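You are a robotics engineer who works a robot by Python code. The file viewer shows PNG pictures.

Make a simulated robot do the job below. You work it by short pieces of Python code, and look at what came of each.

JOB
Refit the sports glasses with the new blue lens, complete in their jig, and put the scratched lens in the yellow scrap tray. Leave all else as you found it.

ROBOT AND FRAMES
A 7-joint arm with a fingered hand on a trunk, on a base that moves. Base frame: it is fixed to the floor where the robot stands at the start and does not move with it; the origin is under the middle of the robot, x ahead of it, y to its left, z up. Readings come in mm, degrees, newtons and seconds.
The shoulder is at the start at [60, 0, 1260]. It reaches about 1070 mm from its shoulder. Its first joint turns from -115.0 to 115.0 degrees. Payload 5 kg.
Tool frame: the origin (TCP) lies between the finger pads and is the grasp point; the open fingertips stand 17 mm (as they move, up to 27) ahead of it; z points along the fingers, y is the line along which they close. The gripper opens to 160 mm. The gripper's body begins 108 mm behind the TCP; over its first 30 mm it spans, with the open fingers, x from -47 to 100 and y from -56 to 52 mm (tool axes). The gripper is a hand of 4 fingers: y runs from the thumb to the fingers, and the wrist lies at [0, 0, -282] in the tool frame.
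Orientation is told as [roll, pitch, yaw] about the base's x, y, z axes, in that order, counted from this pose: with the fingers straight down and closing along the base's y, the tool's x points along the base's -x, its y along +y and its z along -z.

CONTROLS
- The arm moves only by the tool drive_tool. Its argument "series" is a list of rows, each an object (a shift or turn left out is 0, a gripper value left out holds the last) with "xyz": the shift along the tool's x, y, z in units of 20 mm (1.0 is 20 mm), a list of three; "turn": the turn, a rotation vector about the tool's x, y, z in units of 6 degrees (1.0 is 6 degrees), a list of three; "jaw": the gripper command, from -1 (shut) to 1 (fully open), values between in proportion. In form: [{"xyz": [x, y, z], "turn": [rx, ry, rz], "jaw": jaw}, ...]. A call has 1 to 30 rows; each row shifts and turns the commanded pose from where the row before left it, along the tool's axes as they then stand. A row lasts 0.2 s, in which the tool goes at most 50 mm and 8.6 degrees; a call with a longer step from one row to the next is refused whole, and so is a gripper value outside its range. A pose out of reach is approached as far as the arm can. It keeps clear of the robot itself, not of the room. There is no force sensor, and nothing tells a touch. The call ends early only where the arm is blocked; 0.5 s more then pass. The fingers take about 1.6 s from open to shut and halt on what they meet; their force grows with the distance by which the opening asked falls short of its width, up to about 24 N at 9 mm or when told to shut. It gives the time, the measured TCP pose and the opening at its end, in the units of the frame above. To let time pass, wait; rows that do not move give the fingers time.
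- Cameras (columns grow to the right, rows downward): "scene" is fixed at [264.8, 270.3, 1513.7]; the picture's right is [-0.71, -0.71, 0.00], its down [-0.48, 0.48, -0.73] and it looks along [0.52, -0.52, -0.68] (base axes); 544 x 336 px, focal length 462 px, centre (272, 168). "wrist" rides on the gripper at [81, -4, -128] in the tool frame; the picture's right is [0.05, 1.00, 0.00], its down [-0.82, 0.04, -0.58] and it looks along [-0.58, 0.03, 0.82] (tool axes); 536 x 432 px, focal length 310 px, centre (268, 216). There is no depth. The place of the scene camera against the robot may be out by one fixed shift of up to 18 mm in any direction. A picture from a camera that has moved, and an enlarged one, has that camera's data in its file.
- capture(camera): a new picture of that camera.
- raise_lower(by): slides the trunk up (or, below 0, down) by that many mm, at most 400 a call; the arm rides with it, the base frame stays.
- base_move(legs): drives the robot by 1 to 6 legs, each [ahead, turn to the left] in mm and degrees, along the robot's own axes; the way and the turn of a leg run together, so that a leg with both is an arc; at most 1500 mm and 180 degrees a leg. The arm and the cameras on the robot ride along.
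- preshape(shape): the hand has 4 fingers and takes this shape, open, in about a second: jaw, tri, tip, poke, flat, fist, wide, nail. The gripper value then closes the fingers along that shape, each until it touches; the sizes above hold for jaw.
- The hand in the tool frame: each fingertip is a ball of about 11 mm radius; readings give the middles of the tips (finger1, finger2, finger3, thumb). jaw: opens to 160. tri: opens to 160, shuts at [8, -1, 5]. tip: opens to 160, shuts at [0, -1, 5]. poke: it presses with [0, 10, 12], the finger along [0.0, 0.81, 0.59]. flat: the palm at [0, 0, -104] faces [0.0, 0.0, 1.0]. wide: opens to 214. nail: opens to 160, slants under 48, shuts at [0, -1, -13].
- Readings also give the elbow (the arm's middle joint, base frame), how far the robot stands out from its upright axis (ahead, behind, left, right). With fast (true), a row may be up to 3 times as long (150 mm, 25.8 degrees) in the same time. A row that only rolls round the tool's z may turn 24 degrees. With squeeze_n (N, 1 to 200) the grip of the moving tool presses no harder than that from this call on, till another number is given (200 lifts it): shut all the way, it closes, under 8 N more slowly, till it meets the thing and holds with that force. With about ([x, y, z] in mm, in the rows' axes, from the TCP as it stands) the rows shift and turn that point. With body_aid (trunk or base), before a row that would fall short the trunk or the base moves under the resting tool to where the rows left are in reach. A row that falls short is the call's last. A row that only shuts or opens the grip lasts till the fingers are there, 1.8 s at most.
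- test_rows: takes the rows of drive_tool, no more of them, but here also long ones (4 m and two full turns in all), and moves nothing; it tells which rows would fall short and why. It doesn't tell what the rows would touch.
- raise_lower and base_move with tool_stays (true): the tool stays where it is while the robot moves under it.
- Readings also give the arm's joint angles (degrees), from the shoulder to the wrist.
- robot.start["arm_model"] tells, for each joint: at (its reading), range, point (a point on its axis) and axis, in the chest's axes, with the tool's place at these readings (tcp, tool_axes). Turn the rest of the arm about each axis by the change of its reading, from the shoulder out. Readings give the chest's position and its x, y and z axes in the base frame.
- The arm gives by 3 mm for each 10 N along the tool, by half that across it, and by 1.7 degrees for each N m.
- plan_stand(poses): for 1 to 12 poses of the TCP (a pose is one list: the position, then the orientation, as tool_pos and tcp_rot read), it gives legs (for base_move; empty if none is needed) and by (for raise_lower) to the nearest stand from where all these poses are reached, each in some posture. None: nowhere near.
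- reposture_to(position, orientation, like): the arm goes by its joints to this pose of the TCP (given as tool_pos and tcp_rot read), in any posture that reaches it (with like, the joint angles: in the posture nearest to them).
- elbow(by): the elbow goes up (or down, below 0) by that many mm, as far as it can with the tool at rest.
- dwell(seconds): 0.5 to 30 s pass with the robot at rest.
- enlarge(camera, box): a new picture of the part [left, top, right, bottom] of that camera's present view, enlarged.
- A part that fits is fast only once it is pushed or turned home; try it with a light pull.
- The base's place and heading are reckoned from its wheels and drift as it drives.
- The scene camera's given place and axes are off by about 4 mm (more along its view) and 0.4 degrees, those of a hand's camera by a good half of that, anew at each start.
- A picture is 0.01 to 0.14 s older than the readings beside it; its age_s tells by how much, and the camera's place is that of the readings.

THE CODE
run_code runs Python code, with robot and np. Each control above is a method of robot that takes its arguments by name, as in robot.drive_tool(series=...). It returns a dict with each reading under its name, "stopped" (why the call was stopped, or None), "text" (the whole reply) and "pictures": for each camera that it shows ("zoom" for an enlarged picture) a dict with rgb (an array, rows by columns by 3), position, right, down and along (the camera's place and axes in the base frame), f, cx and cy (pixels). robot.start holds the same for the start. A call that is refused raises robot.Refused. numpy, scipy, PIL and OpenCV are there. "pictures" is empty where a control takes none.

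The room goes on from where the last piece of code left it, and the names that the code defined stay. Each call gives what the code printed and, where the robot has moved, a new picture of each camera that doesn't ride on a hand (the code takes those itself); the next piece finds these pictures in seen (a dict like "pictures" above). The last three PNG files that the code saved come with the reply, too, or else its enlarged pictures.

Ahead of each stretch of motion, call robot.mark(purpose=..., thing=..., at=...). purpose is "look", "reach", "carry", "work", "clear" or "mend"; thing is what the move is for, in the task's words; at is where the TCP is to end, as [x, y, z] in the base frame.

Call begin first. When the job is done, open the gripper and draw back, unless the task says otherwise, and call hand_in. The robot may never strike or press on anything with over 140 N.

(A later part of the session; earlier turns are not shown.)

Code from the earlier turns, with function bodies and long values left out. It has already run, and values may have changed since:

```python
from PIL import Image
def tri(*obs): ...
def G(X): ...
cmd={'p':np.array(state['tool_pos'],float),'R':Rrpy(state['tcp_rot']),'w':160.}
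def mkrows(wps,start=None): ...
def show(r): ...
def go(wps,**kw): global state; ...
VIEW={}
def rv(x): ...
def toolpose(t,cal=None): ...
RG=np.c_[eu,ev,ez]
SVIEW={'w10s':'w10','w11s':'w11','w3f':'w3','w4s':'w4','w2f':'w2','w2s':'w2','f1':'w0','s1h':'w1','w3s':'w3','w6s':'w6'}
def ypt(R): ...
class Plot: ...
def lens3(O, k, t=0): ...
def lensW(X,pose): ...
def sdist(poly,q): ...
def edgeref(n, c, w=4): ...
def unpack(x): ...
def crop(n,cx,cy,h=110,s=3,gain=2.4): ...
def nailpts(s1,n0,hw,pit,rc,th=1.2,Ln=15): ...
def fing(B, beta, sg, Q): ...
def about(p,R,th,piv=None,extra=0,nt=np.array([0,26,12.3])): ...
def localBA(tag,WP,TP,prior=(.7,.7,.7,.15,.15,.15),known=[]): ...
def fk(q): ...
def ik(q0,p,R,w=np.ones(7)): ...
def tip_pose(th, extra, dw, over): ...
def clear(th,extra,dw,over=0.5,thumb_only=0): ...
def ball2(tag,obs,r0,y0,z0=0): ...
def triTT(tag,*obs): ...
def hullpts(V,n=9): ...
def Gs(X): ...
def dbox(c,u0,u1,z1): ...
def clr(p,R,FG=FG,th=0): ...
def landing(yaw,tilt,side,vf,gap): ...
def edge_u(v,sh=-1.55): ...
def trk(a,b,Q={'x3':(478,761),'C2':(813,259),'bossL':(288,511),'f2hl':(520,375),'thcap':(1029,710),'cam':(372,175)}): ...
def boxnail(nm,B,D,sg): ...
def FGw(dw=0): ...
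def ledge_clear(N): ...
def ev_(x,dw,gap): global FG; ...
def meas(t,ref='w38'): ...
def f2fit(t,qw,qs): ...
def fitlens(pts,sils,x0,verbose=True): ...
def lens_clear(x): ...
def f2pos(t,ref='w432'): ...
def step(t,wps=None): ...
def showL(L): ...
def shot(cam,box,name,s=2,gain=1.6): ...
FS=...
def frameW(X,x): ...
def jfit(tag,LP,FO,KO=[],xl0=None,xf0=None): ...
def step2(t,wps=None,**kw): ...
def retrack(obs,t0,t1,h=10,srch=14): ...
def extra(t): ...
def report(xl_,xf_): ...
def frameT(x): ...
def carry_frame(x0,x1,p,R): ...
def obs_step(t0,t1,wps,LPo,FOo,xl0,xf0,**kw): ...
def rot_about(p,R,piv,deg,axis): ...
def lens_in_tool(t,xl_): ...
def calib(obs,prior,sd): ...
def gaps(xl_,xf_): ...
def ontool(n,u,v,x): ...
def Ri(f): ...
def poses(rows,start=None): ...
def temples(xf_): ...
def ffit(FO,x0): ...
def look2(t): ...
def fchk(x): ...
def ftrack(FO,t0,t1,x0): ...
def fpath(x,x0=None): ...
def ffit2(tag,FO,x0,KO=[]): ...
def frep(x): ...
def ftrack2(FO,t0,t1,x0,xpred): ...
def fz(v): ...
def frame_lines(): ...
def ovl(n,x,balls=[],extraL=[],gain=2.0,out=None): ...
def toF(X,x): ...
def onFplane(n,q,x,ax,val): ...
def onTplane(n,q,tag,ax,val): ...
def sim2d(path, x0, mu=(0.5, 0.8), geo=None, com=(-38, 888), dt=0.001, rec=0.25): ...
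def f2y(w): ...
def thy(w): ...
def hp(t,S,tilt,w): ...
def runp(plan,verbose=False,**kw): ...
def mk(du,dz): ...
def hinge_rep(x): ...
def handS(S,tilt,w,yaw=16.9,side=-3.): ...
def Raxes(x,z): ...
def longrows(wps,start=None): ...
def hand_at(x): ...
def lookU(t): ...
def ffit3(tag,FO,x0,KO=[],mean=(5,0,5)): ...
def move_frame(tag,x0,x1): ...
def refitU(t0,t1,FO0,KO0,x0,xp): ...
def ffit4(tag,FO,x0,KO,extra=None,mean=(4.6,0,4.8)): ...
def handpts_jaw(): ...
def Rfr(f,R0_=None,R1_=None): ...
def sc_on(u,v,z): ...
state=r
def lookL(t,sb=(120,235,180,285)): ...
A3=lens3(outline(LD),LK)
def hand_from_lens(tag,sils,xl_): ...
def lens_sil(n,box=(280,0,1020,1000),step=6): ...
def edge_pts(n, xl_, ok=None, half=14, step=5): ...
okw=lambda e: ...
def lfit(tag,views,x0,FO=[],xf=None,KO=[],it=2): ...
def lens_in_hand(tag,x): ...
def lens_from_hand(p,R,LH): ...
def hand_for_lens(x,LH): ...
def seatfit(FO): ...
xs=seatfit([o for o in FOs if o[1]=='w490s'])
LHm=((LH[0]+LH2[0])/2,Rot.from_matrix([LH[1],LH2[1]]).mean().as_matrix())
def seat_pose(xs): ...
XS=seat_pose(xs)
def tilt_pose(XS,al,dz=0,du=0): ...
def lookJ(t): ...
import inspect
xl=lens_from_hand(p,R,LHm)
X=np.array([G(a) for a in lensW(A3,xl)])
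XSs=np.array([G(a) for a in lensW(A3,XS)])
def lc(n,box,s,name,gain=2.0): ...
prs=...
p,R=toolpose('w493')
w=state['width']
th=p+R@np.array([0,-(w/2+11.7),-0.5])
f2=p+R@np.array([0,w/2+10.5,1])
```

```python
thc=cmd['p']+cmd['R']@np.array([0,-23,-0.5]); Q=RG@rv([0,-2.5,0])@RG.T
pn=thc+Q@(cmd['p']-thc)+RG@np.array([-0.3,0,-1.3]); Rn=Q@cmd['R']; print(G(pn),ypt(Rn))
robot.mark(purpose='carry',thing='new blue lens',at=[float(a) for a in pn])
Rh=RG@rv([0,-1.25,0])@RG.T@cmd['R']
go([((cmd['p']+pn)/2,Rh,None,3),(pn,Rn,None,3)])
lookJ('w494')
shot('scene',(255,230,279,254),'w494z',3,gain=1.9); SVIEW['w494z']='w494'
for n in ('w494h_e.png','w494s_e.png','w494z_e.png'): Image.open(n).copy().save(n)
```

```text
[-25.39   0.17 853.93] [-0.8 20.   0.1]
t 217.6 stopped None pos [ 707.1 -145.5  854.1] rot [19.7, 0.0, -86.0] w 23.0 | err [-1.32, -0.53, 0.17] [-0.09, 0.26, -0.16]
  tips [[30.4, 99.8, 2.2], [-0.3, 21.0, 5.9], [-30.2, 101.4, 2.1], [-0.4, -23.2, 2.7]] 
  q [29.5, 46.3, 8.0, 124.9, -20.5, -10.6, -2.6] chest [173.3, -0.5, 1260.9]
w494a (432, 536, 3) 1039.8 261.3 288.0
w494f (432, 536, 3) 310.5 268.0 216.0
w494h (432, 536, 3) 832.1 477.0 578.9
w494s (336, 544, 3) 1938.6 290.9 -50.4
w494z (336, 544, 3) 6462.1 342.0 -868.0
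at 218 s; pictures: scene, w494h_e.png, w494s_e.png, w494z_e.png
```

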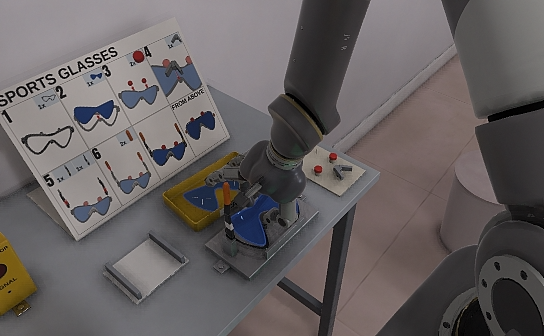

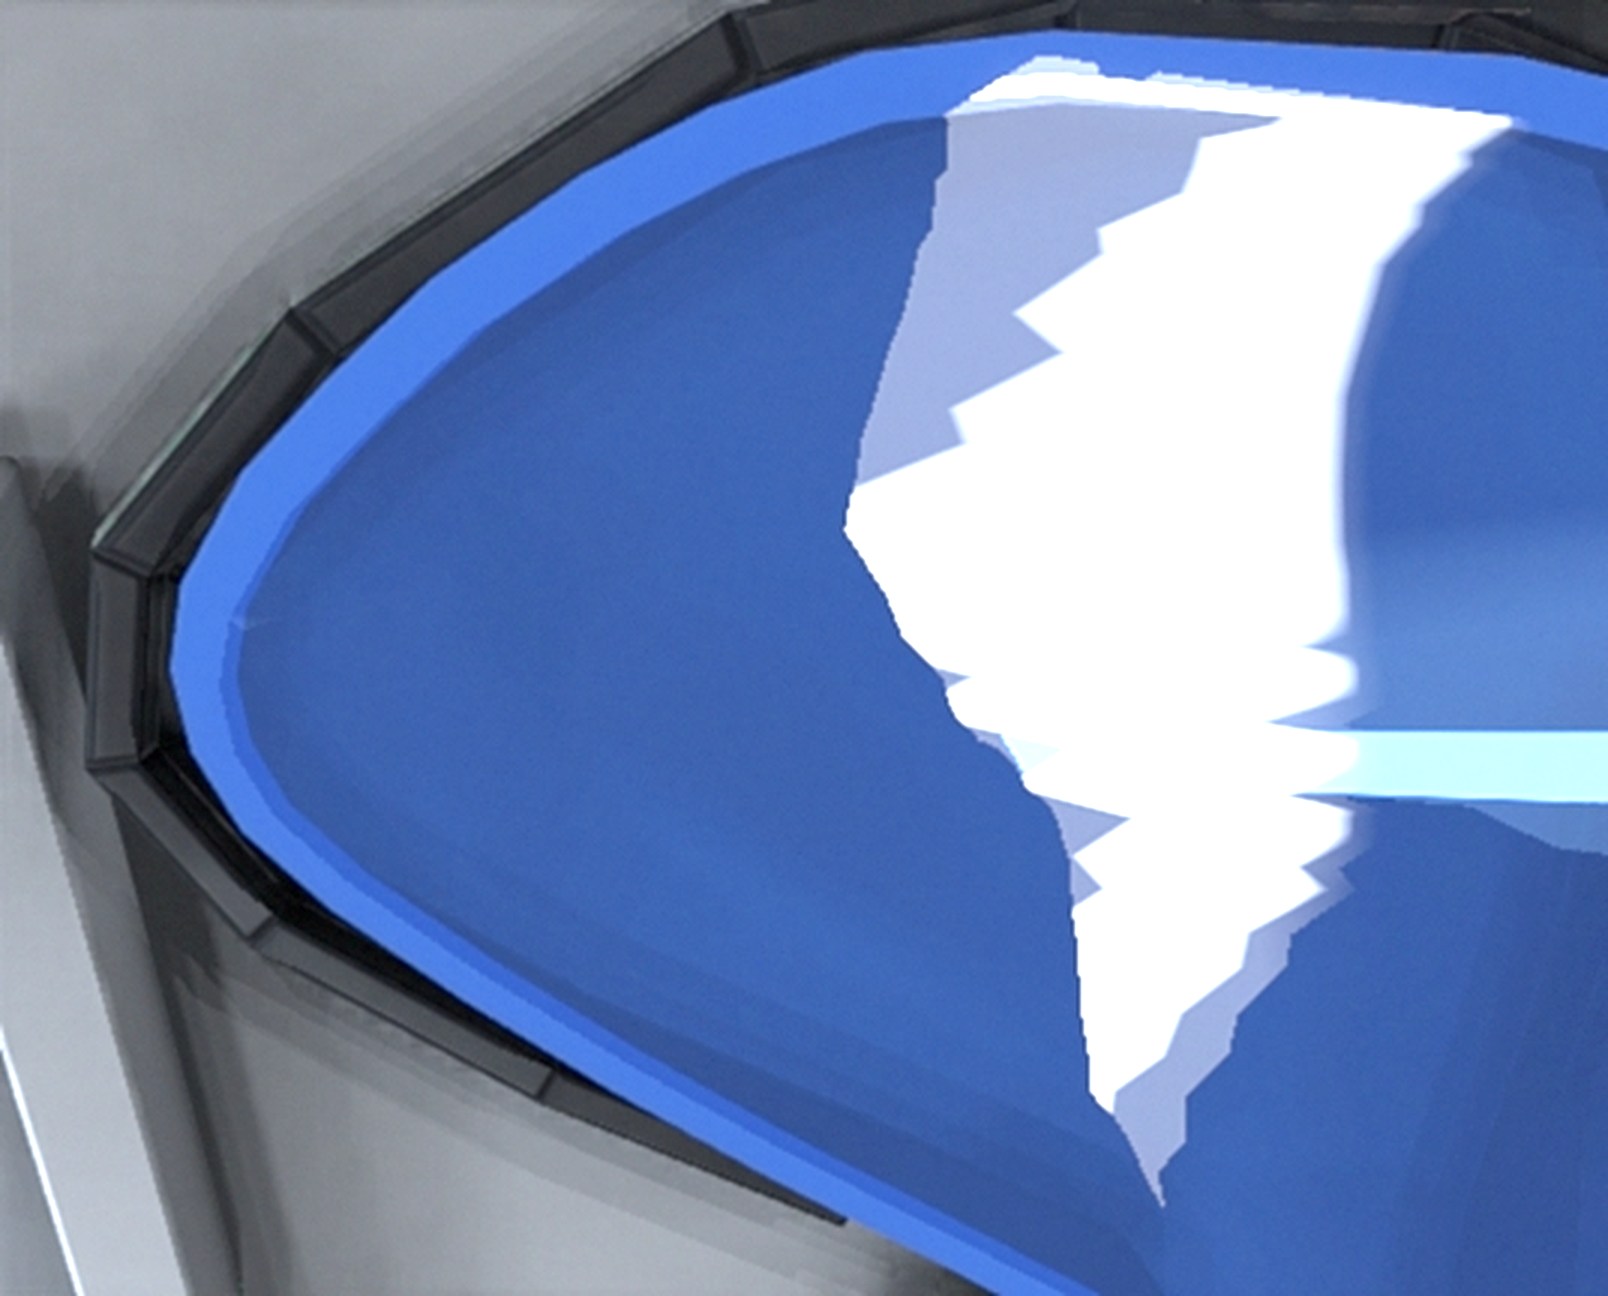

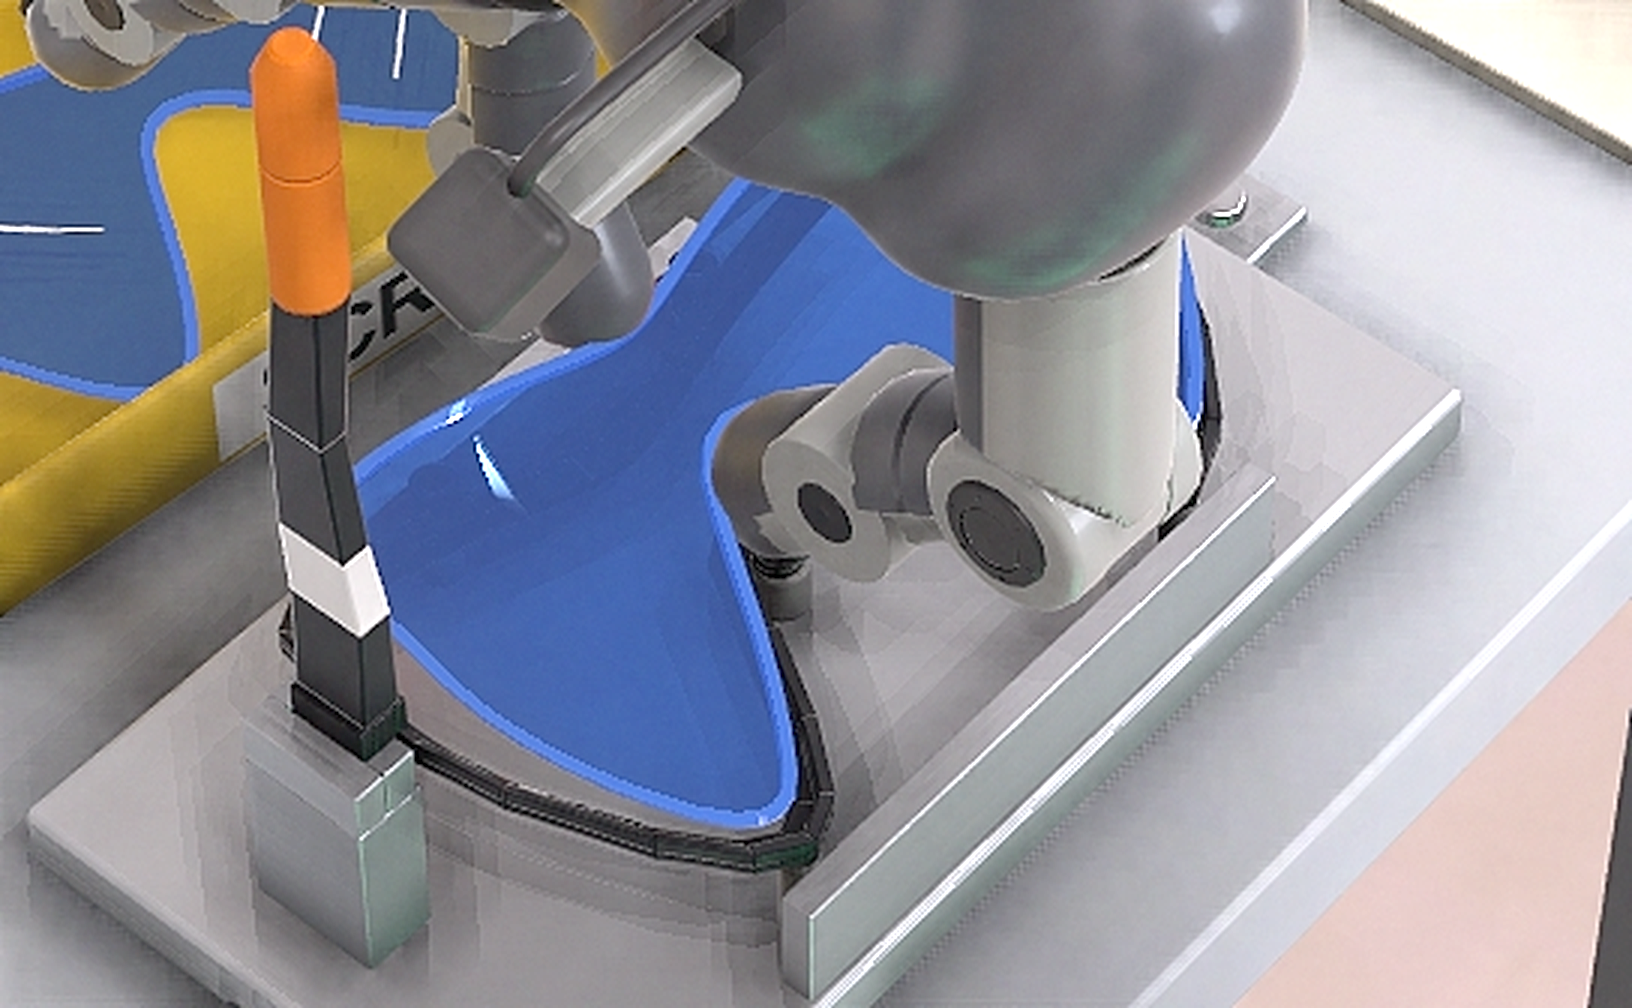

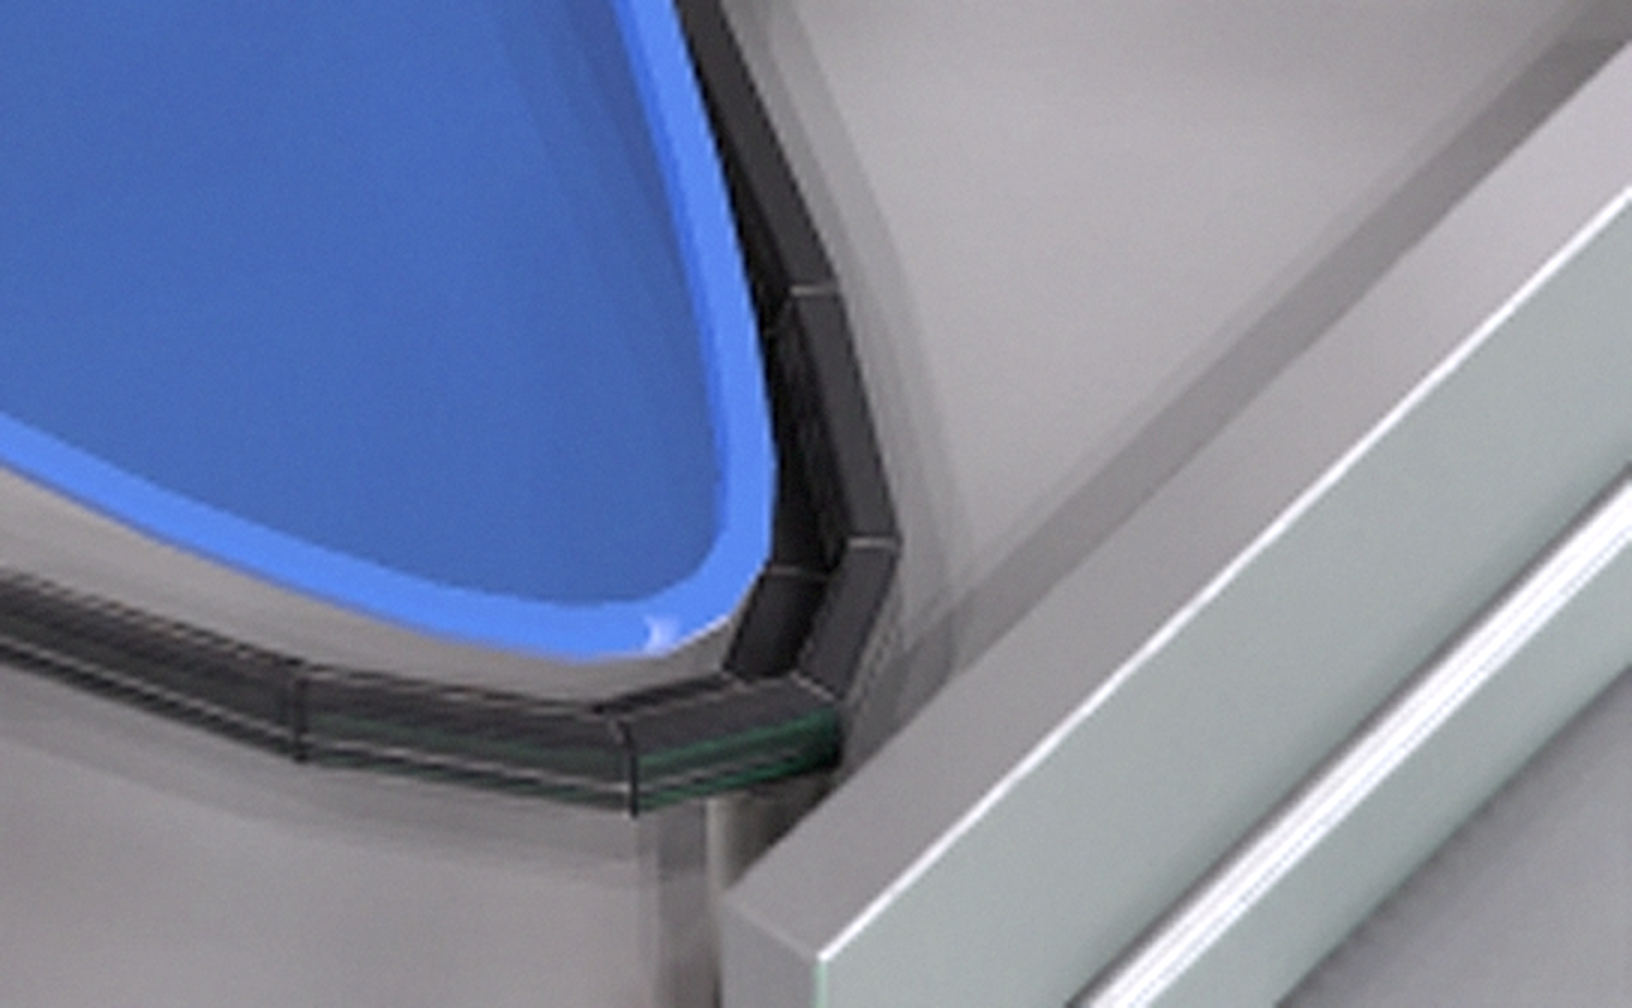

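```python
prs={'r1':((147,574),(620,720)),'r2':((140,762),(800,678)),'r3':((275,915),(848,542)),
 'l1':((179,585),(580,660)),'l2':((170,667),(660,652)),'l3':((190,750),(728,622)),'l4':((243,833),(770,565))}
for k,(a,b) in prs.items():
    r=tri(('w494h',*a),('w494z',*b)); print(k,G(r[0]),np.round(r[1],2))
p0=cmd['p'].copy()
p1=p0+RG@np.array([-0.5,0,0.8]); p2=p0+RG@np.array([-0.5,0,2.2])
robot.mark(purpose='clear',thing='new blue lens',at=[float(a) for a in p2])
r1,e1=mkrows([(p1,None,None,3),(p1,None,None,3)])
r2,e2=mkrows([(p2,None,35,3),(p2,None,None,3),(p2,None,None,3)],start=e1)
state=robot.drive_tool(series=r1+r2); cmd.update(e2); show(state)
lookJ('w495')
```

```text
r1 [-85.04  54.15 842.66] [0.12 0.12]
r2 [-87.67  45.3  839.15] [0.14 0.14]
r3 [-83.47  37.15 837.3 ] [0.18 0.18]
l1 [-83.43  54.5  845.92] [0.38 0.38]
l2 [-84.76  50.76 844.  ] [0.42 0.42]
l3 [-84.98  46.66 842.25] [0.35 0.35]
l4 [-83.68  42.4  841.01] [0.32 0.32]
t 219.0 stopped None pos [ 706.9 -145.6  853.9] rot [19.8, 0.0, -86.0] w 37.0 | err [-1.02, -0.59, -2.23] [-0.08, 0.16, -0.16]
  tips [[30.5, 115.8, -8.4], [0.1, 28.8, 6.1], [-30.1, 115.8, -8.1], [0.3, -32.0, 4.0]] 
  q [29.5, 46.3, 8.0, 125.0, -20.5, -10.8, -2.5] chest [173.5, -0.8, 1260.8]
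w495a (432, 536, 3) 1039.8 261.3 288.0
w495f (432, 536, 3) 310.5 268.0 216.0
w495h (432, 536, 3) 832.1 477.0 578.9
w495s (336, 544, 3) 1938.6 290.9 -50.4
at 219 s; pictures: scene, w495f_e.png, w495h_e.png, w495s_e.png
```

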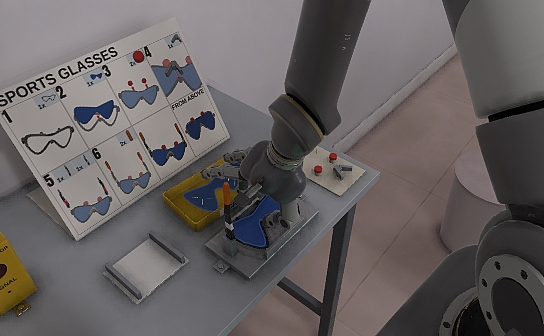

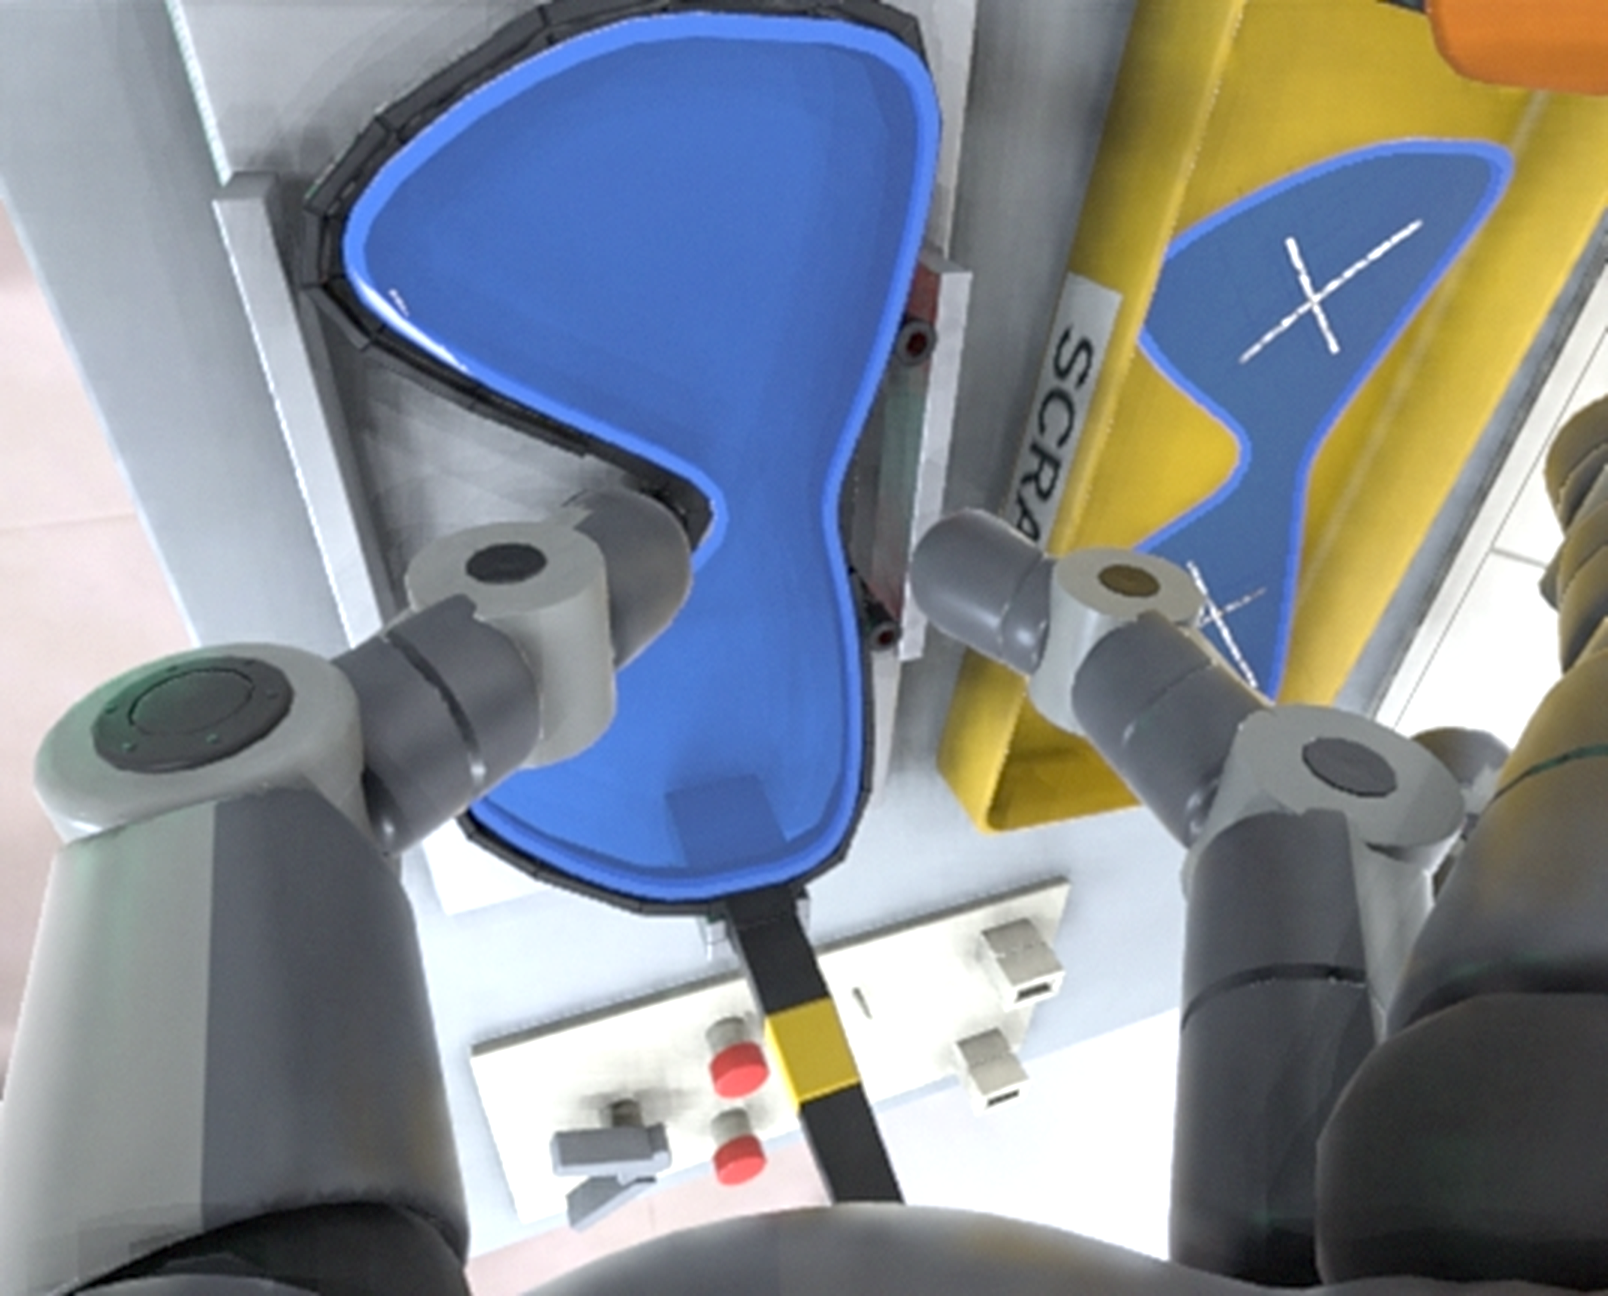

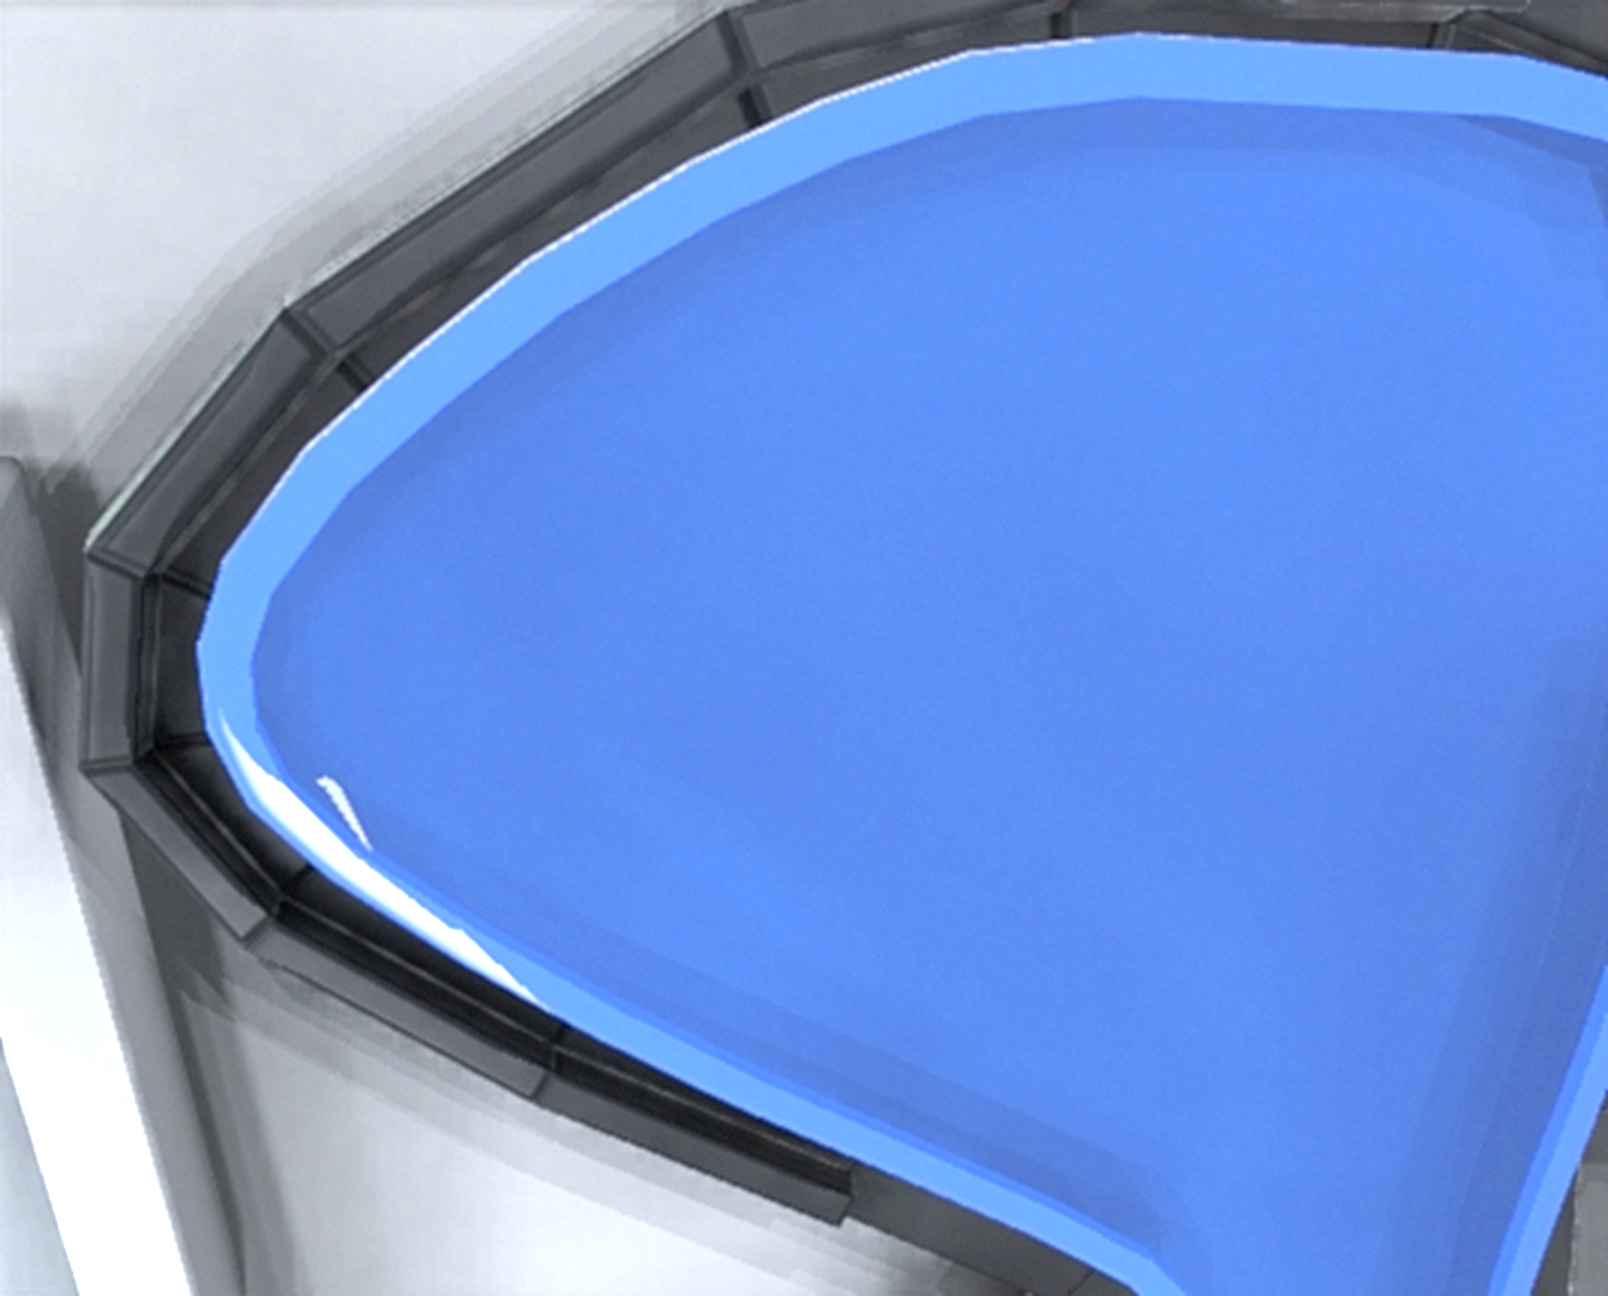

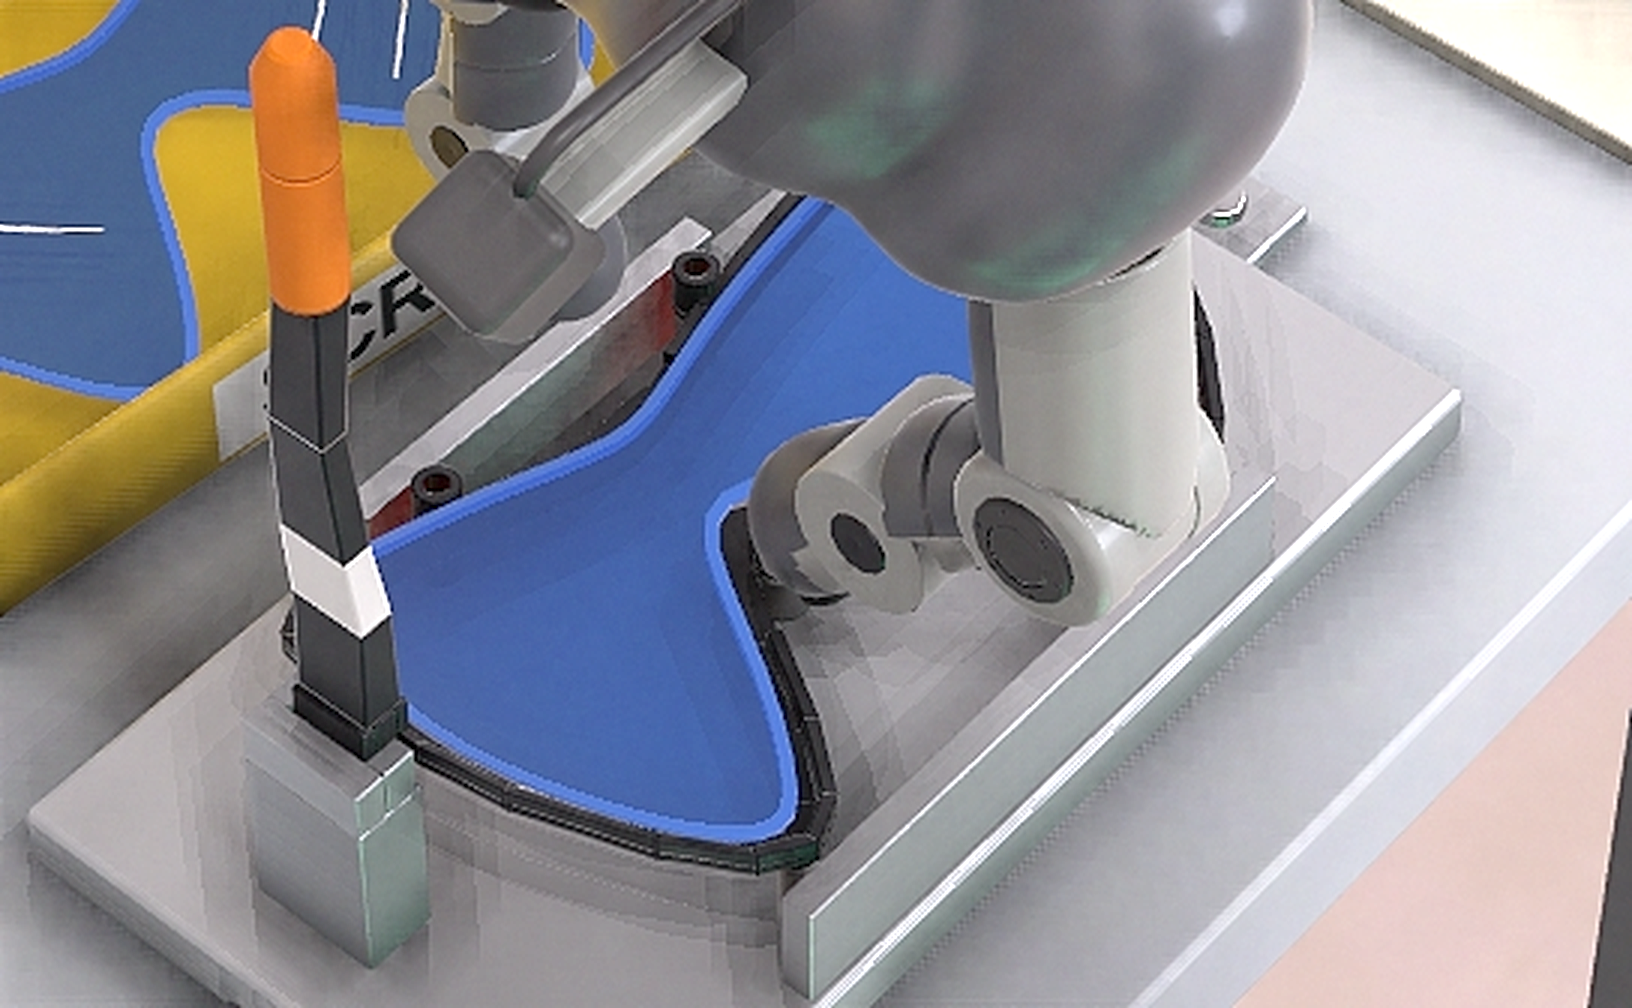

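```python
shot('scene',(232,195,272,235),'w495x',3,gain=2.0); SVIEW['w495x']='w495'
shot('wrist',(250,0,350,150),'w495b',3,gain=1.9); VIEW['w495b']='w495'
shot('wrist',(140,160,330,313),'w495r',3,gain=1.9); VIEW['w495r']='w495'
for n in ('w495x_e.png','w495b_e.png','w495r_e.png'): Image.open(n).copy().save(n)
```

```text
w495x (336, 544, 3) 3877.2 440.0 -226.8
w495b (432, 536, 3) 894.2 175.8 622.1
w495r (432, 536, 3) 875.9 361.1 158.2
at 219 s; pictures: w495x_e.png, w495b_e.png, w495r_e.png
```

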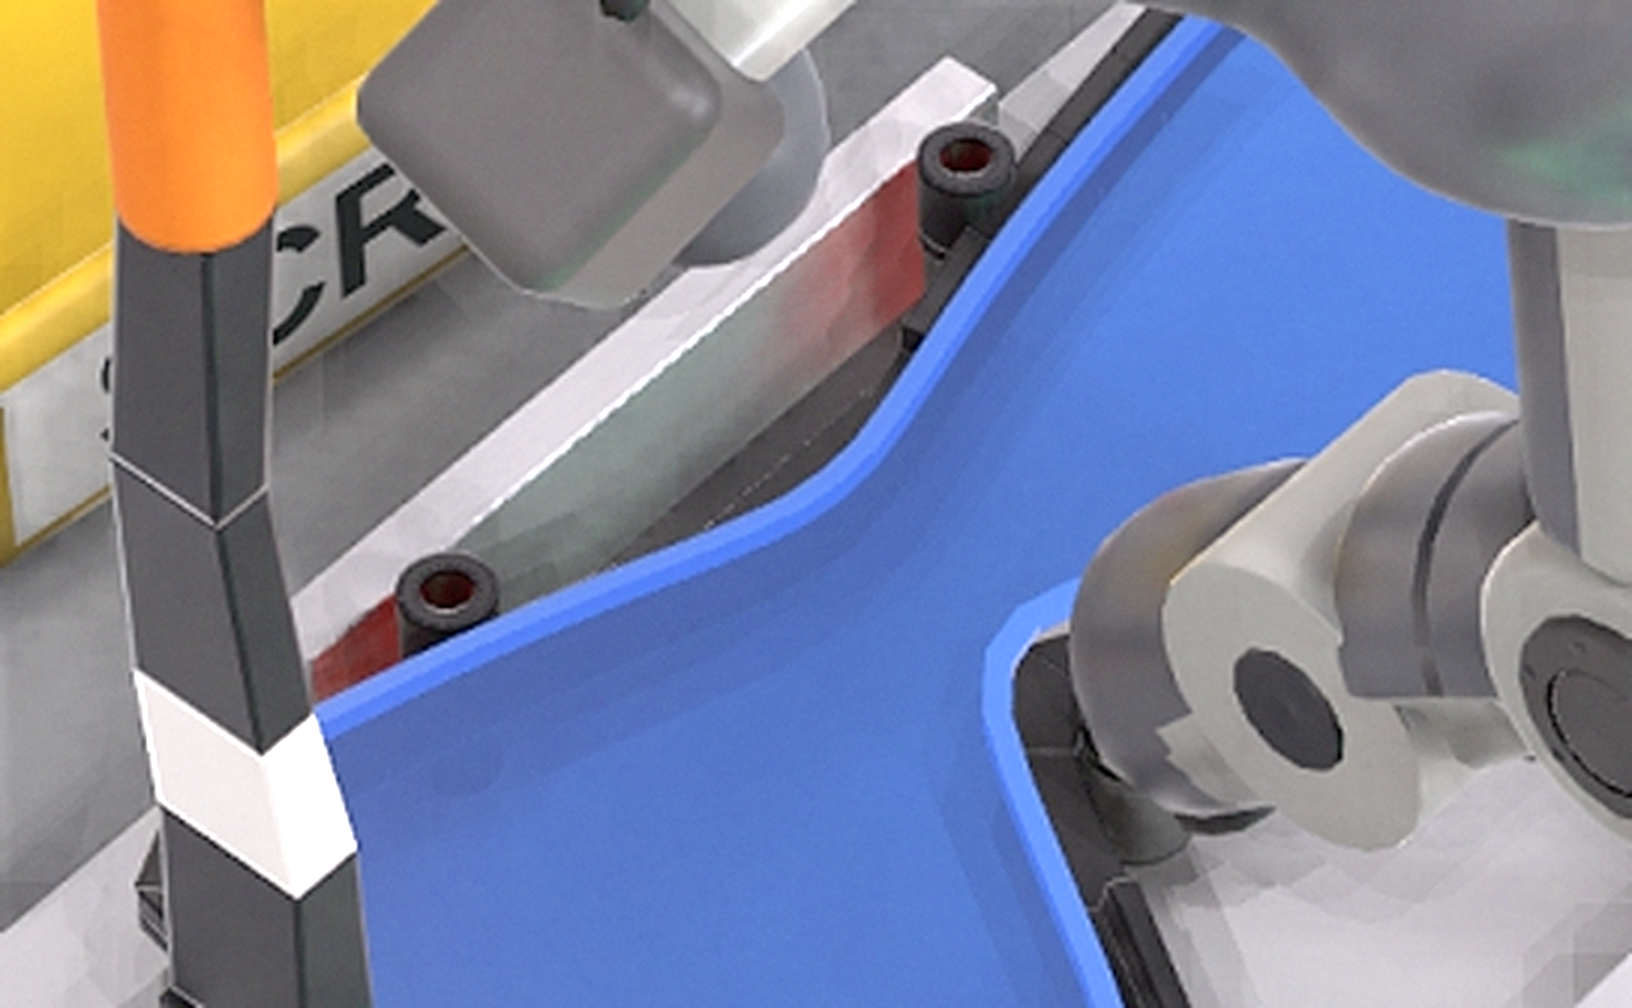

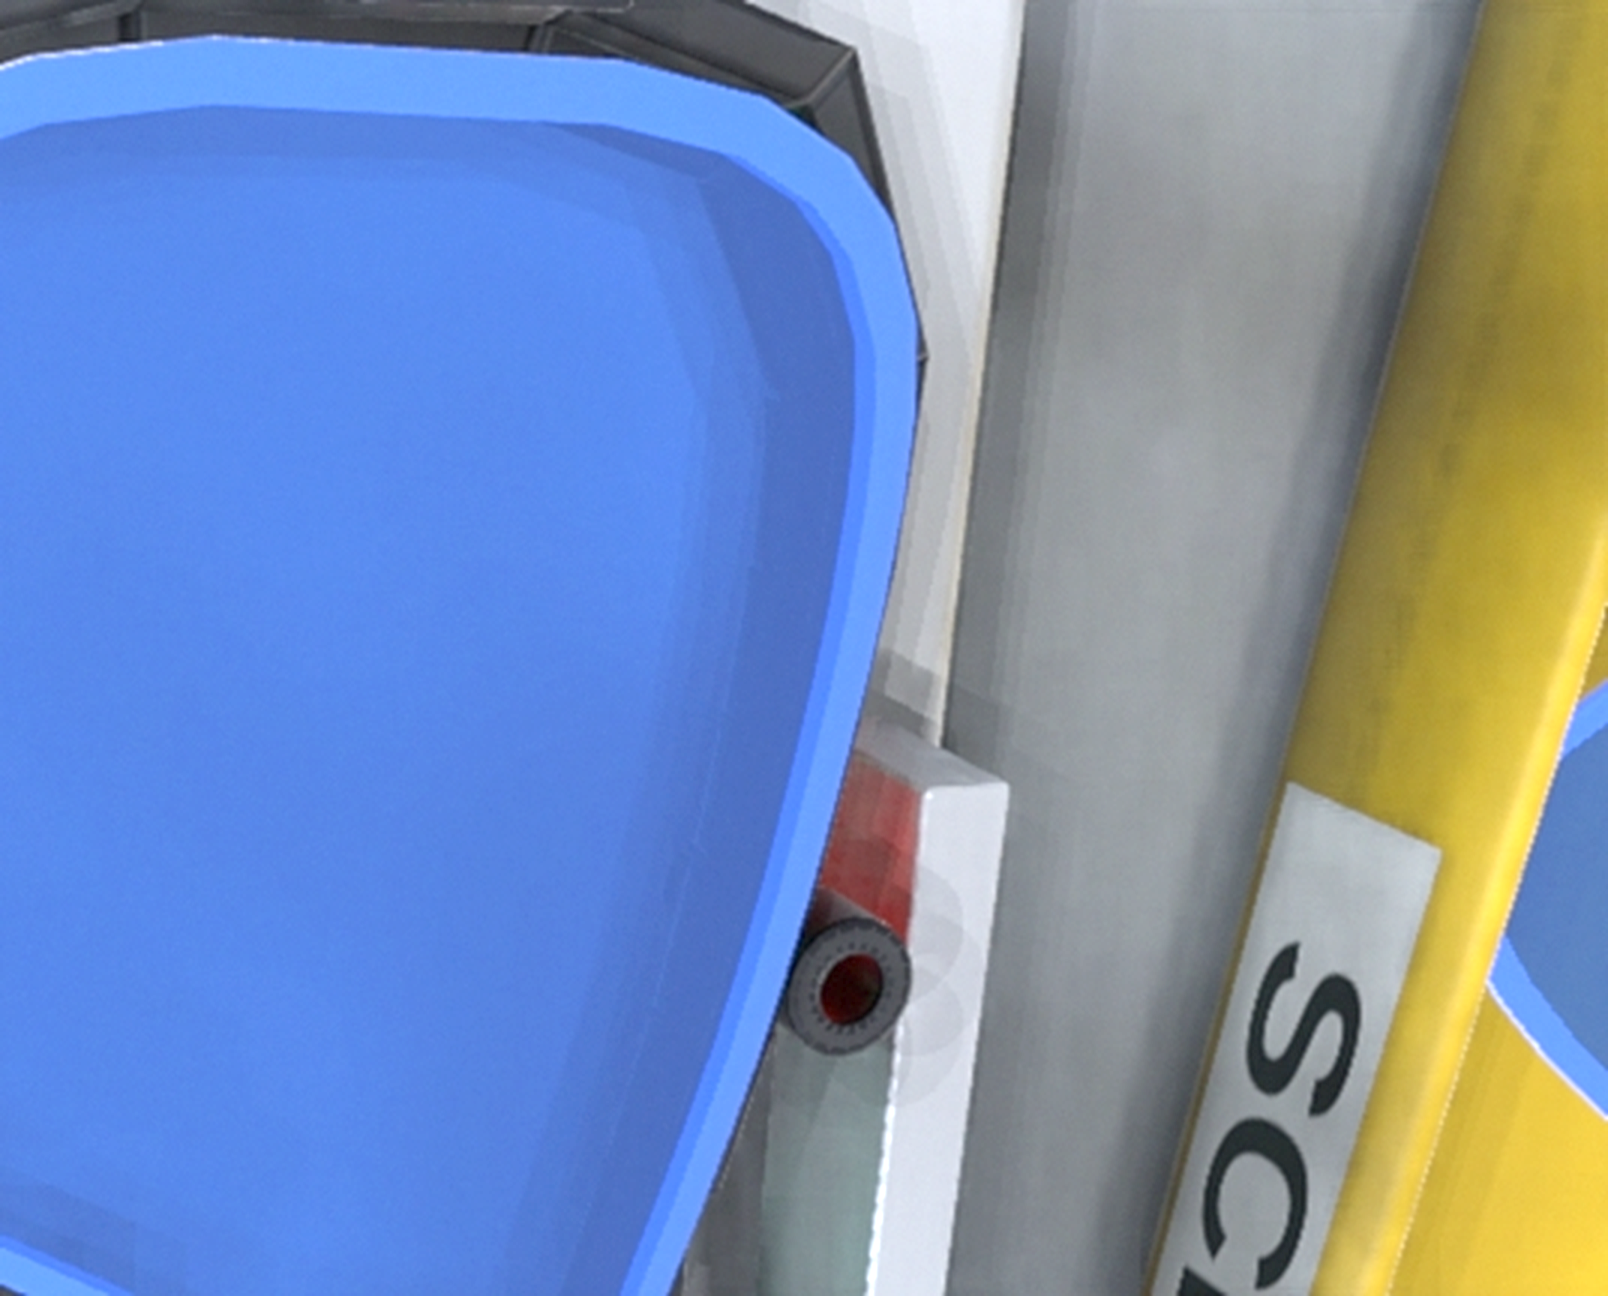

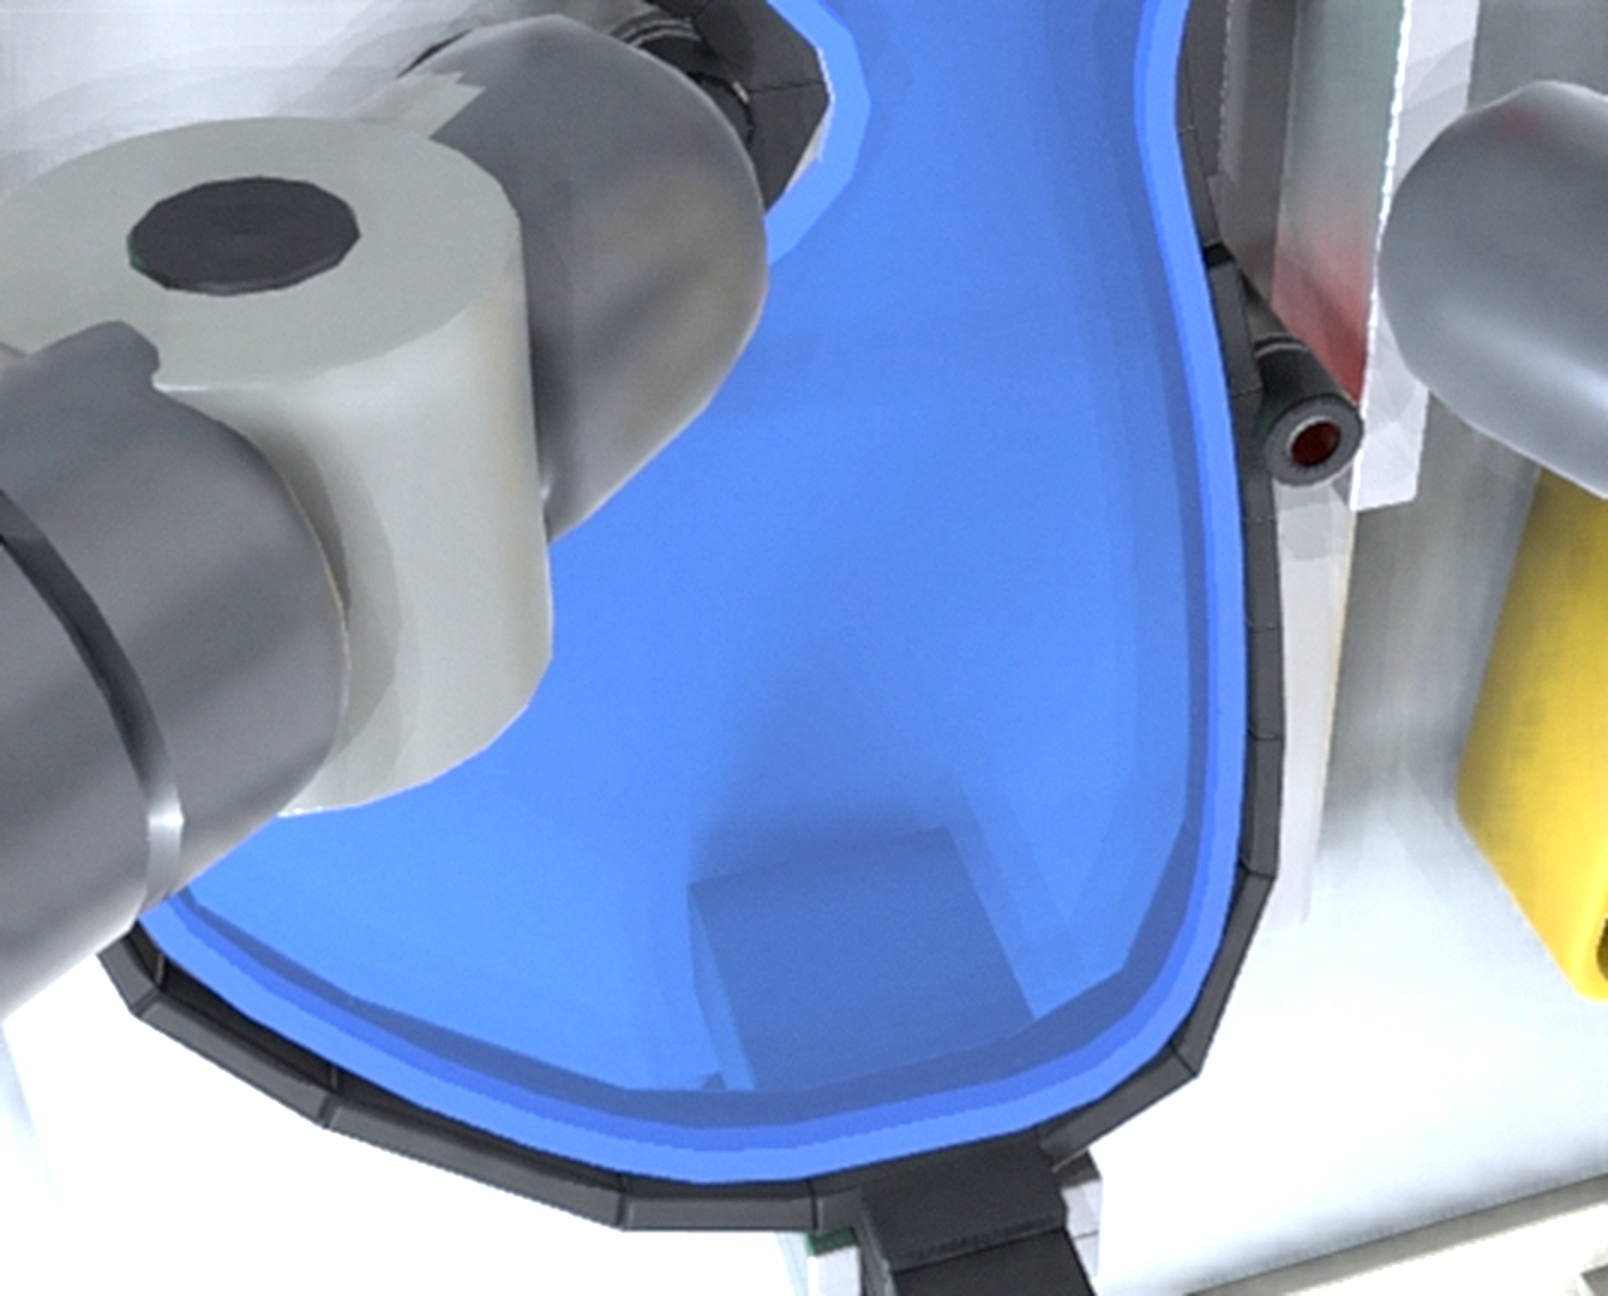

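```python
xs2=seatfit([('pl','w495x',448,591),('pr','w495x',965,158)]) 
print(xs2)
```

```text
seat [0.21 0.4  0.05] [-0.5  0.7  0.5 -0.8]
[0.21 0.4  0.   0.   0.   0.05]
at 219 s; pictures: none, as the robot has not moved
```

```python
xs=xs2
FO=[('pl','w495b',850,987),('pr','w495r',1313,440)]
okr=lambda e: not (e[0]<790 and e[1]<915)
oks=lambda e: not (e[0]<415 and e[1]<720) and not(e[0]>745 and e[1]<640 and e[1]>380 and e[0]<1230) and e[1]>200 and e[0]<960
x0=XS+np.array([1.5,0,1.5,0,-1.5,-1])
xl95=lfit('w495',[('w495h',None,40,3),('w495b',None,40,3),('w495r',okr,40,3),('w495s',oks,14,1.5)],x0,FO=FO,xf=xs,it=3)
print('rel to seat',xl95-XS)
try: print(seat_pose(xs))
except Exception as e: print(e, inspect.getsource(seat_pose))
for n in ('w495h','w495b','w495s'): ovl(n,None,extraL=[lensW(A3,xl95)])
```

```text
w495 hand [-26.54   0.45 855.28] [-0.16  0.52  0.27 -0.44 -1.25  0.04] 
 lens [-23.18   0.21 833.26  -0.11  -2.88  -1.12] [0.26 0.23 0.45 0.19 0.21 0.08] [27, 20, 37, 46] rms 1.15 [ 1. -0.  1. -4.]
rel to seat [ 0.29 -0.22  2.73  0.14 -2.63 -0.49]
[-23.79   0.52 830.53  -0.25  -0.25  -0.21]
at 219 s; pictures: w495h_o.png, w495b_o.png, w495s_o.png
```

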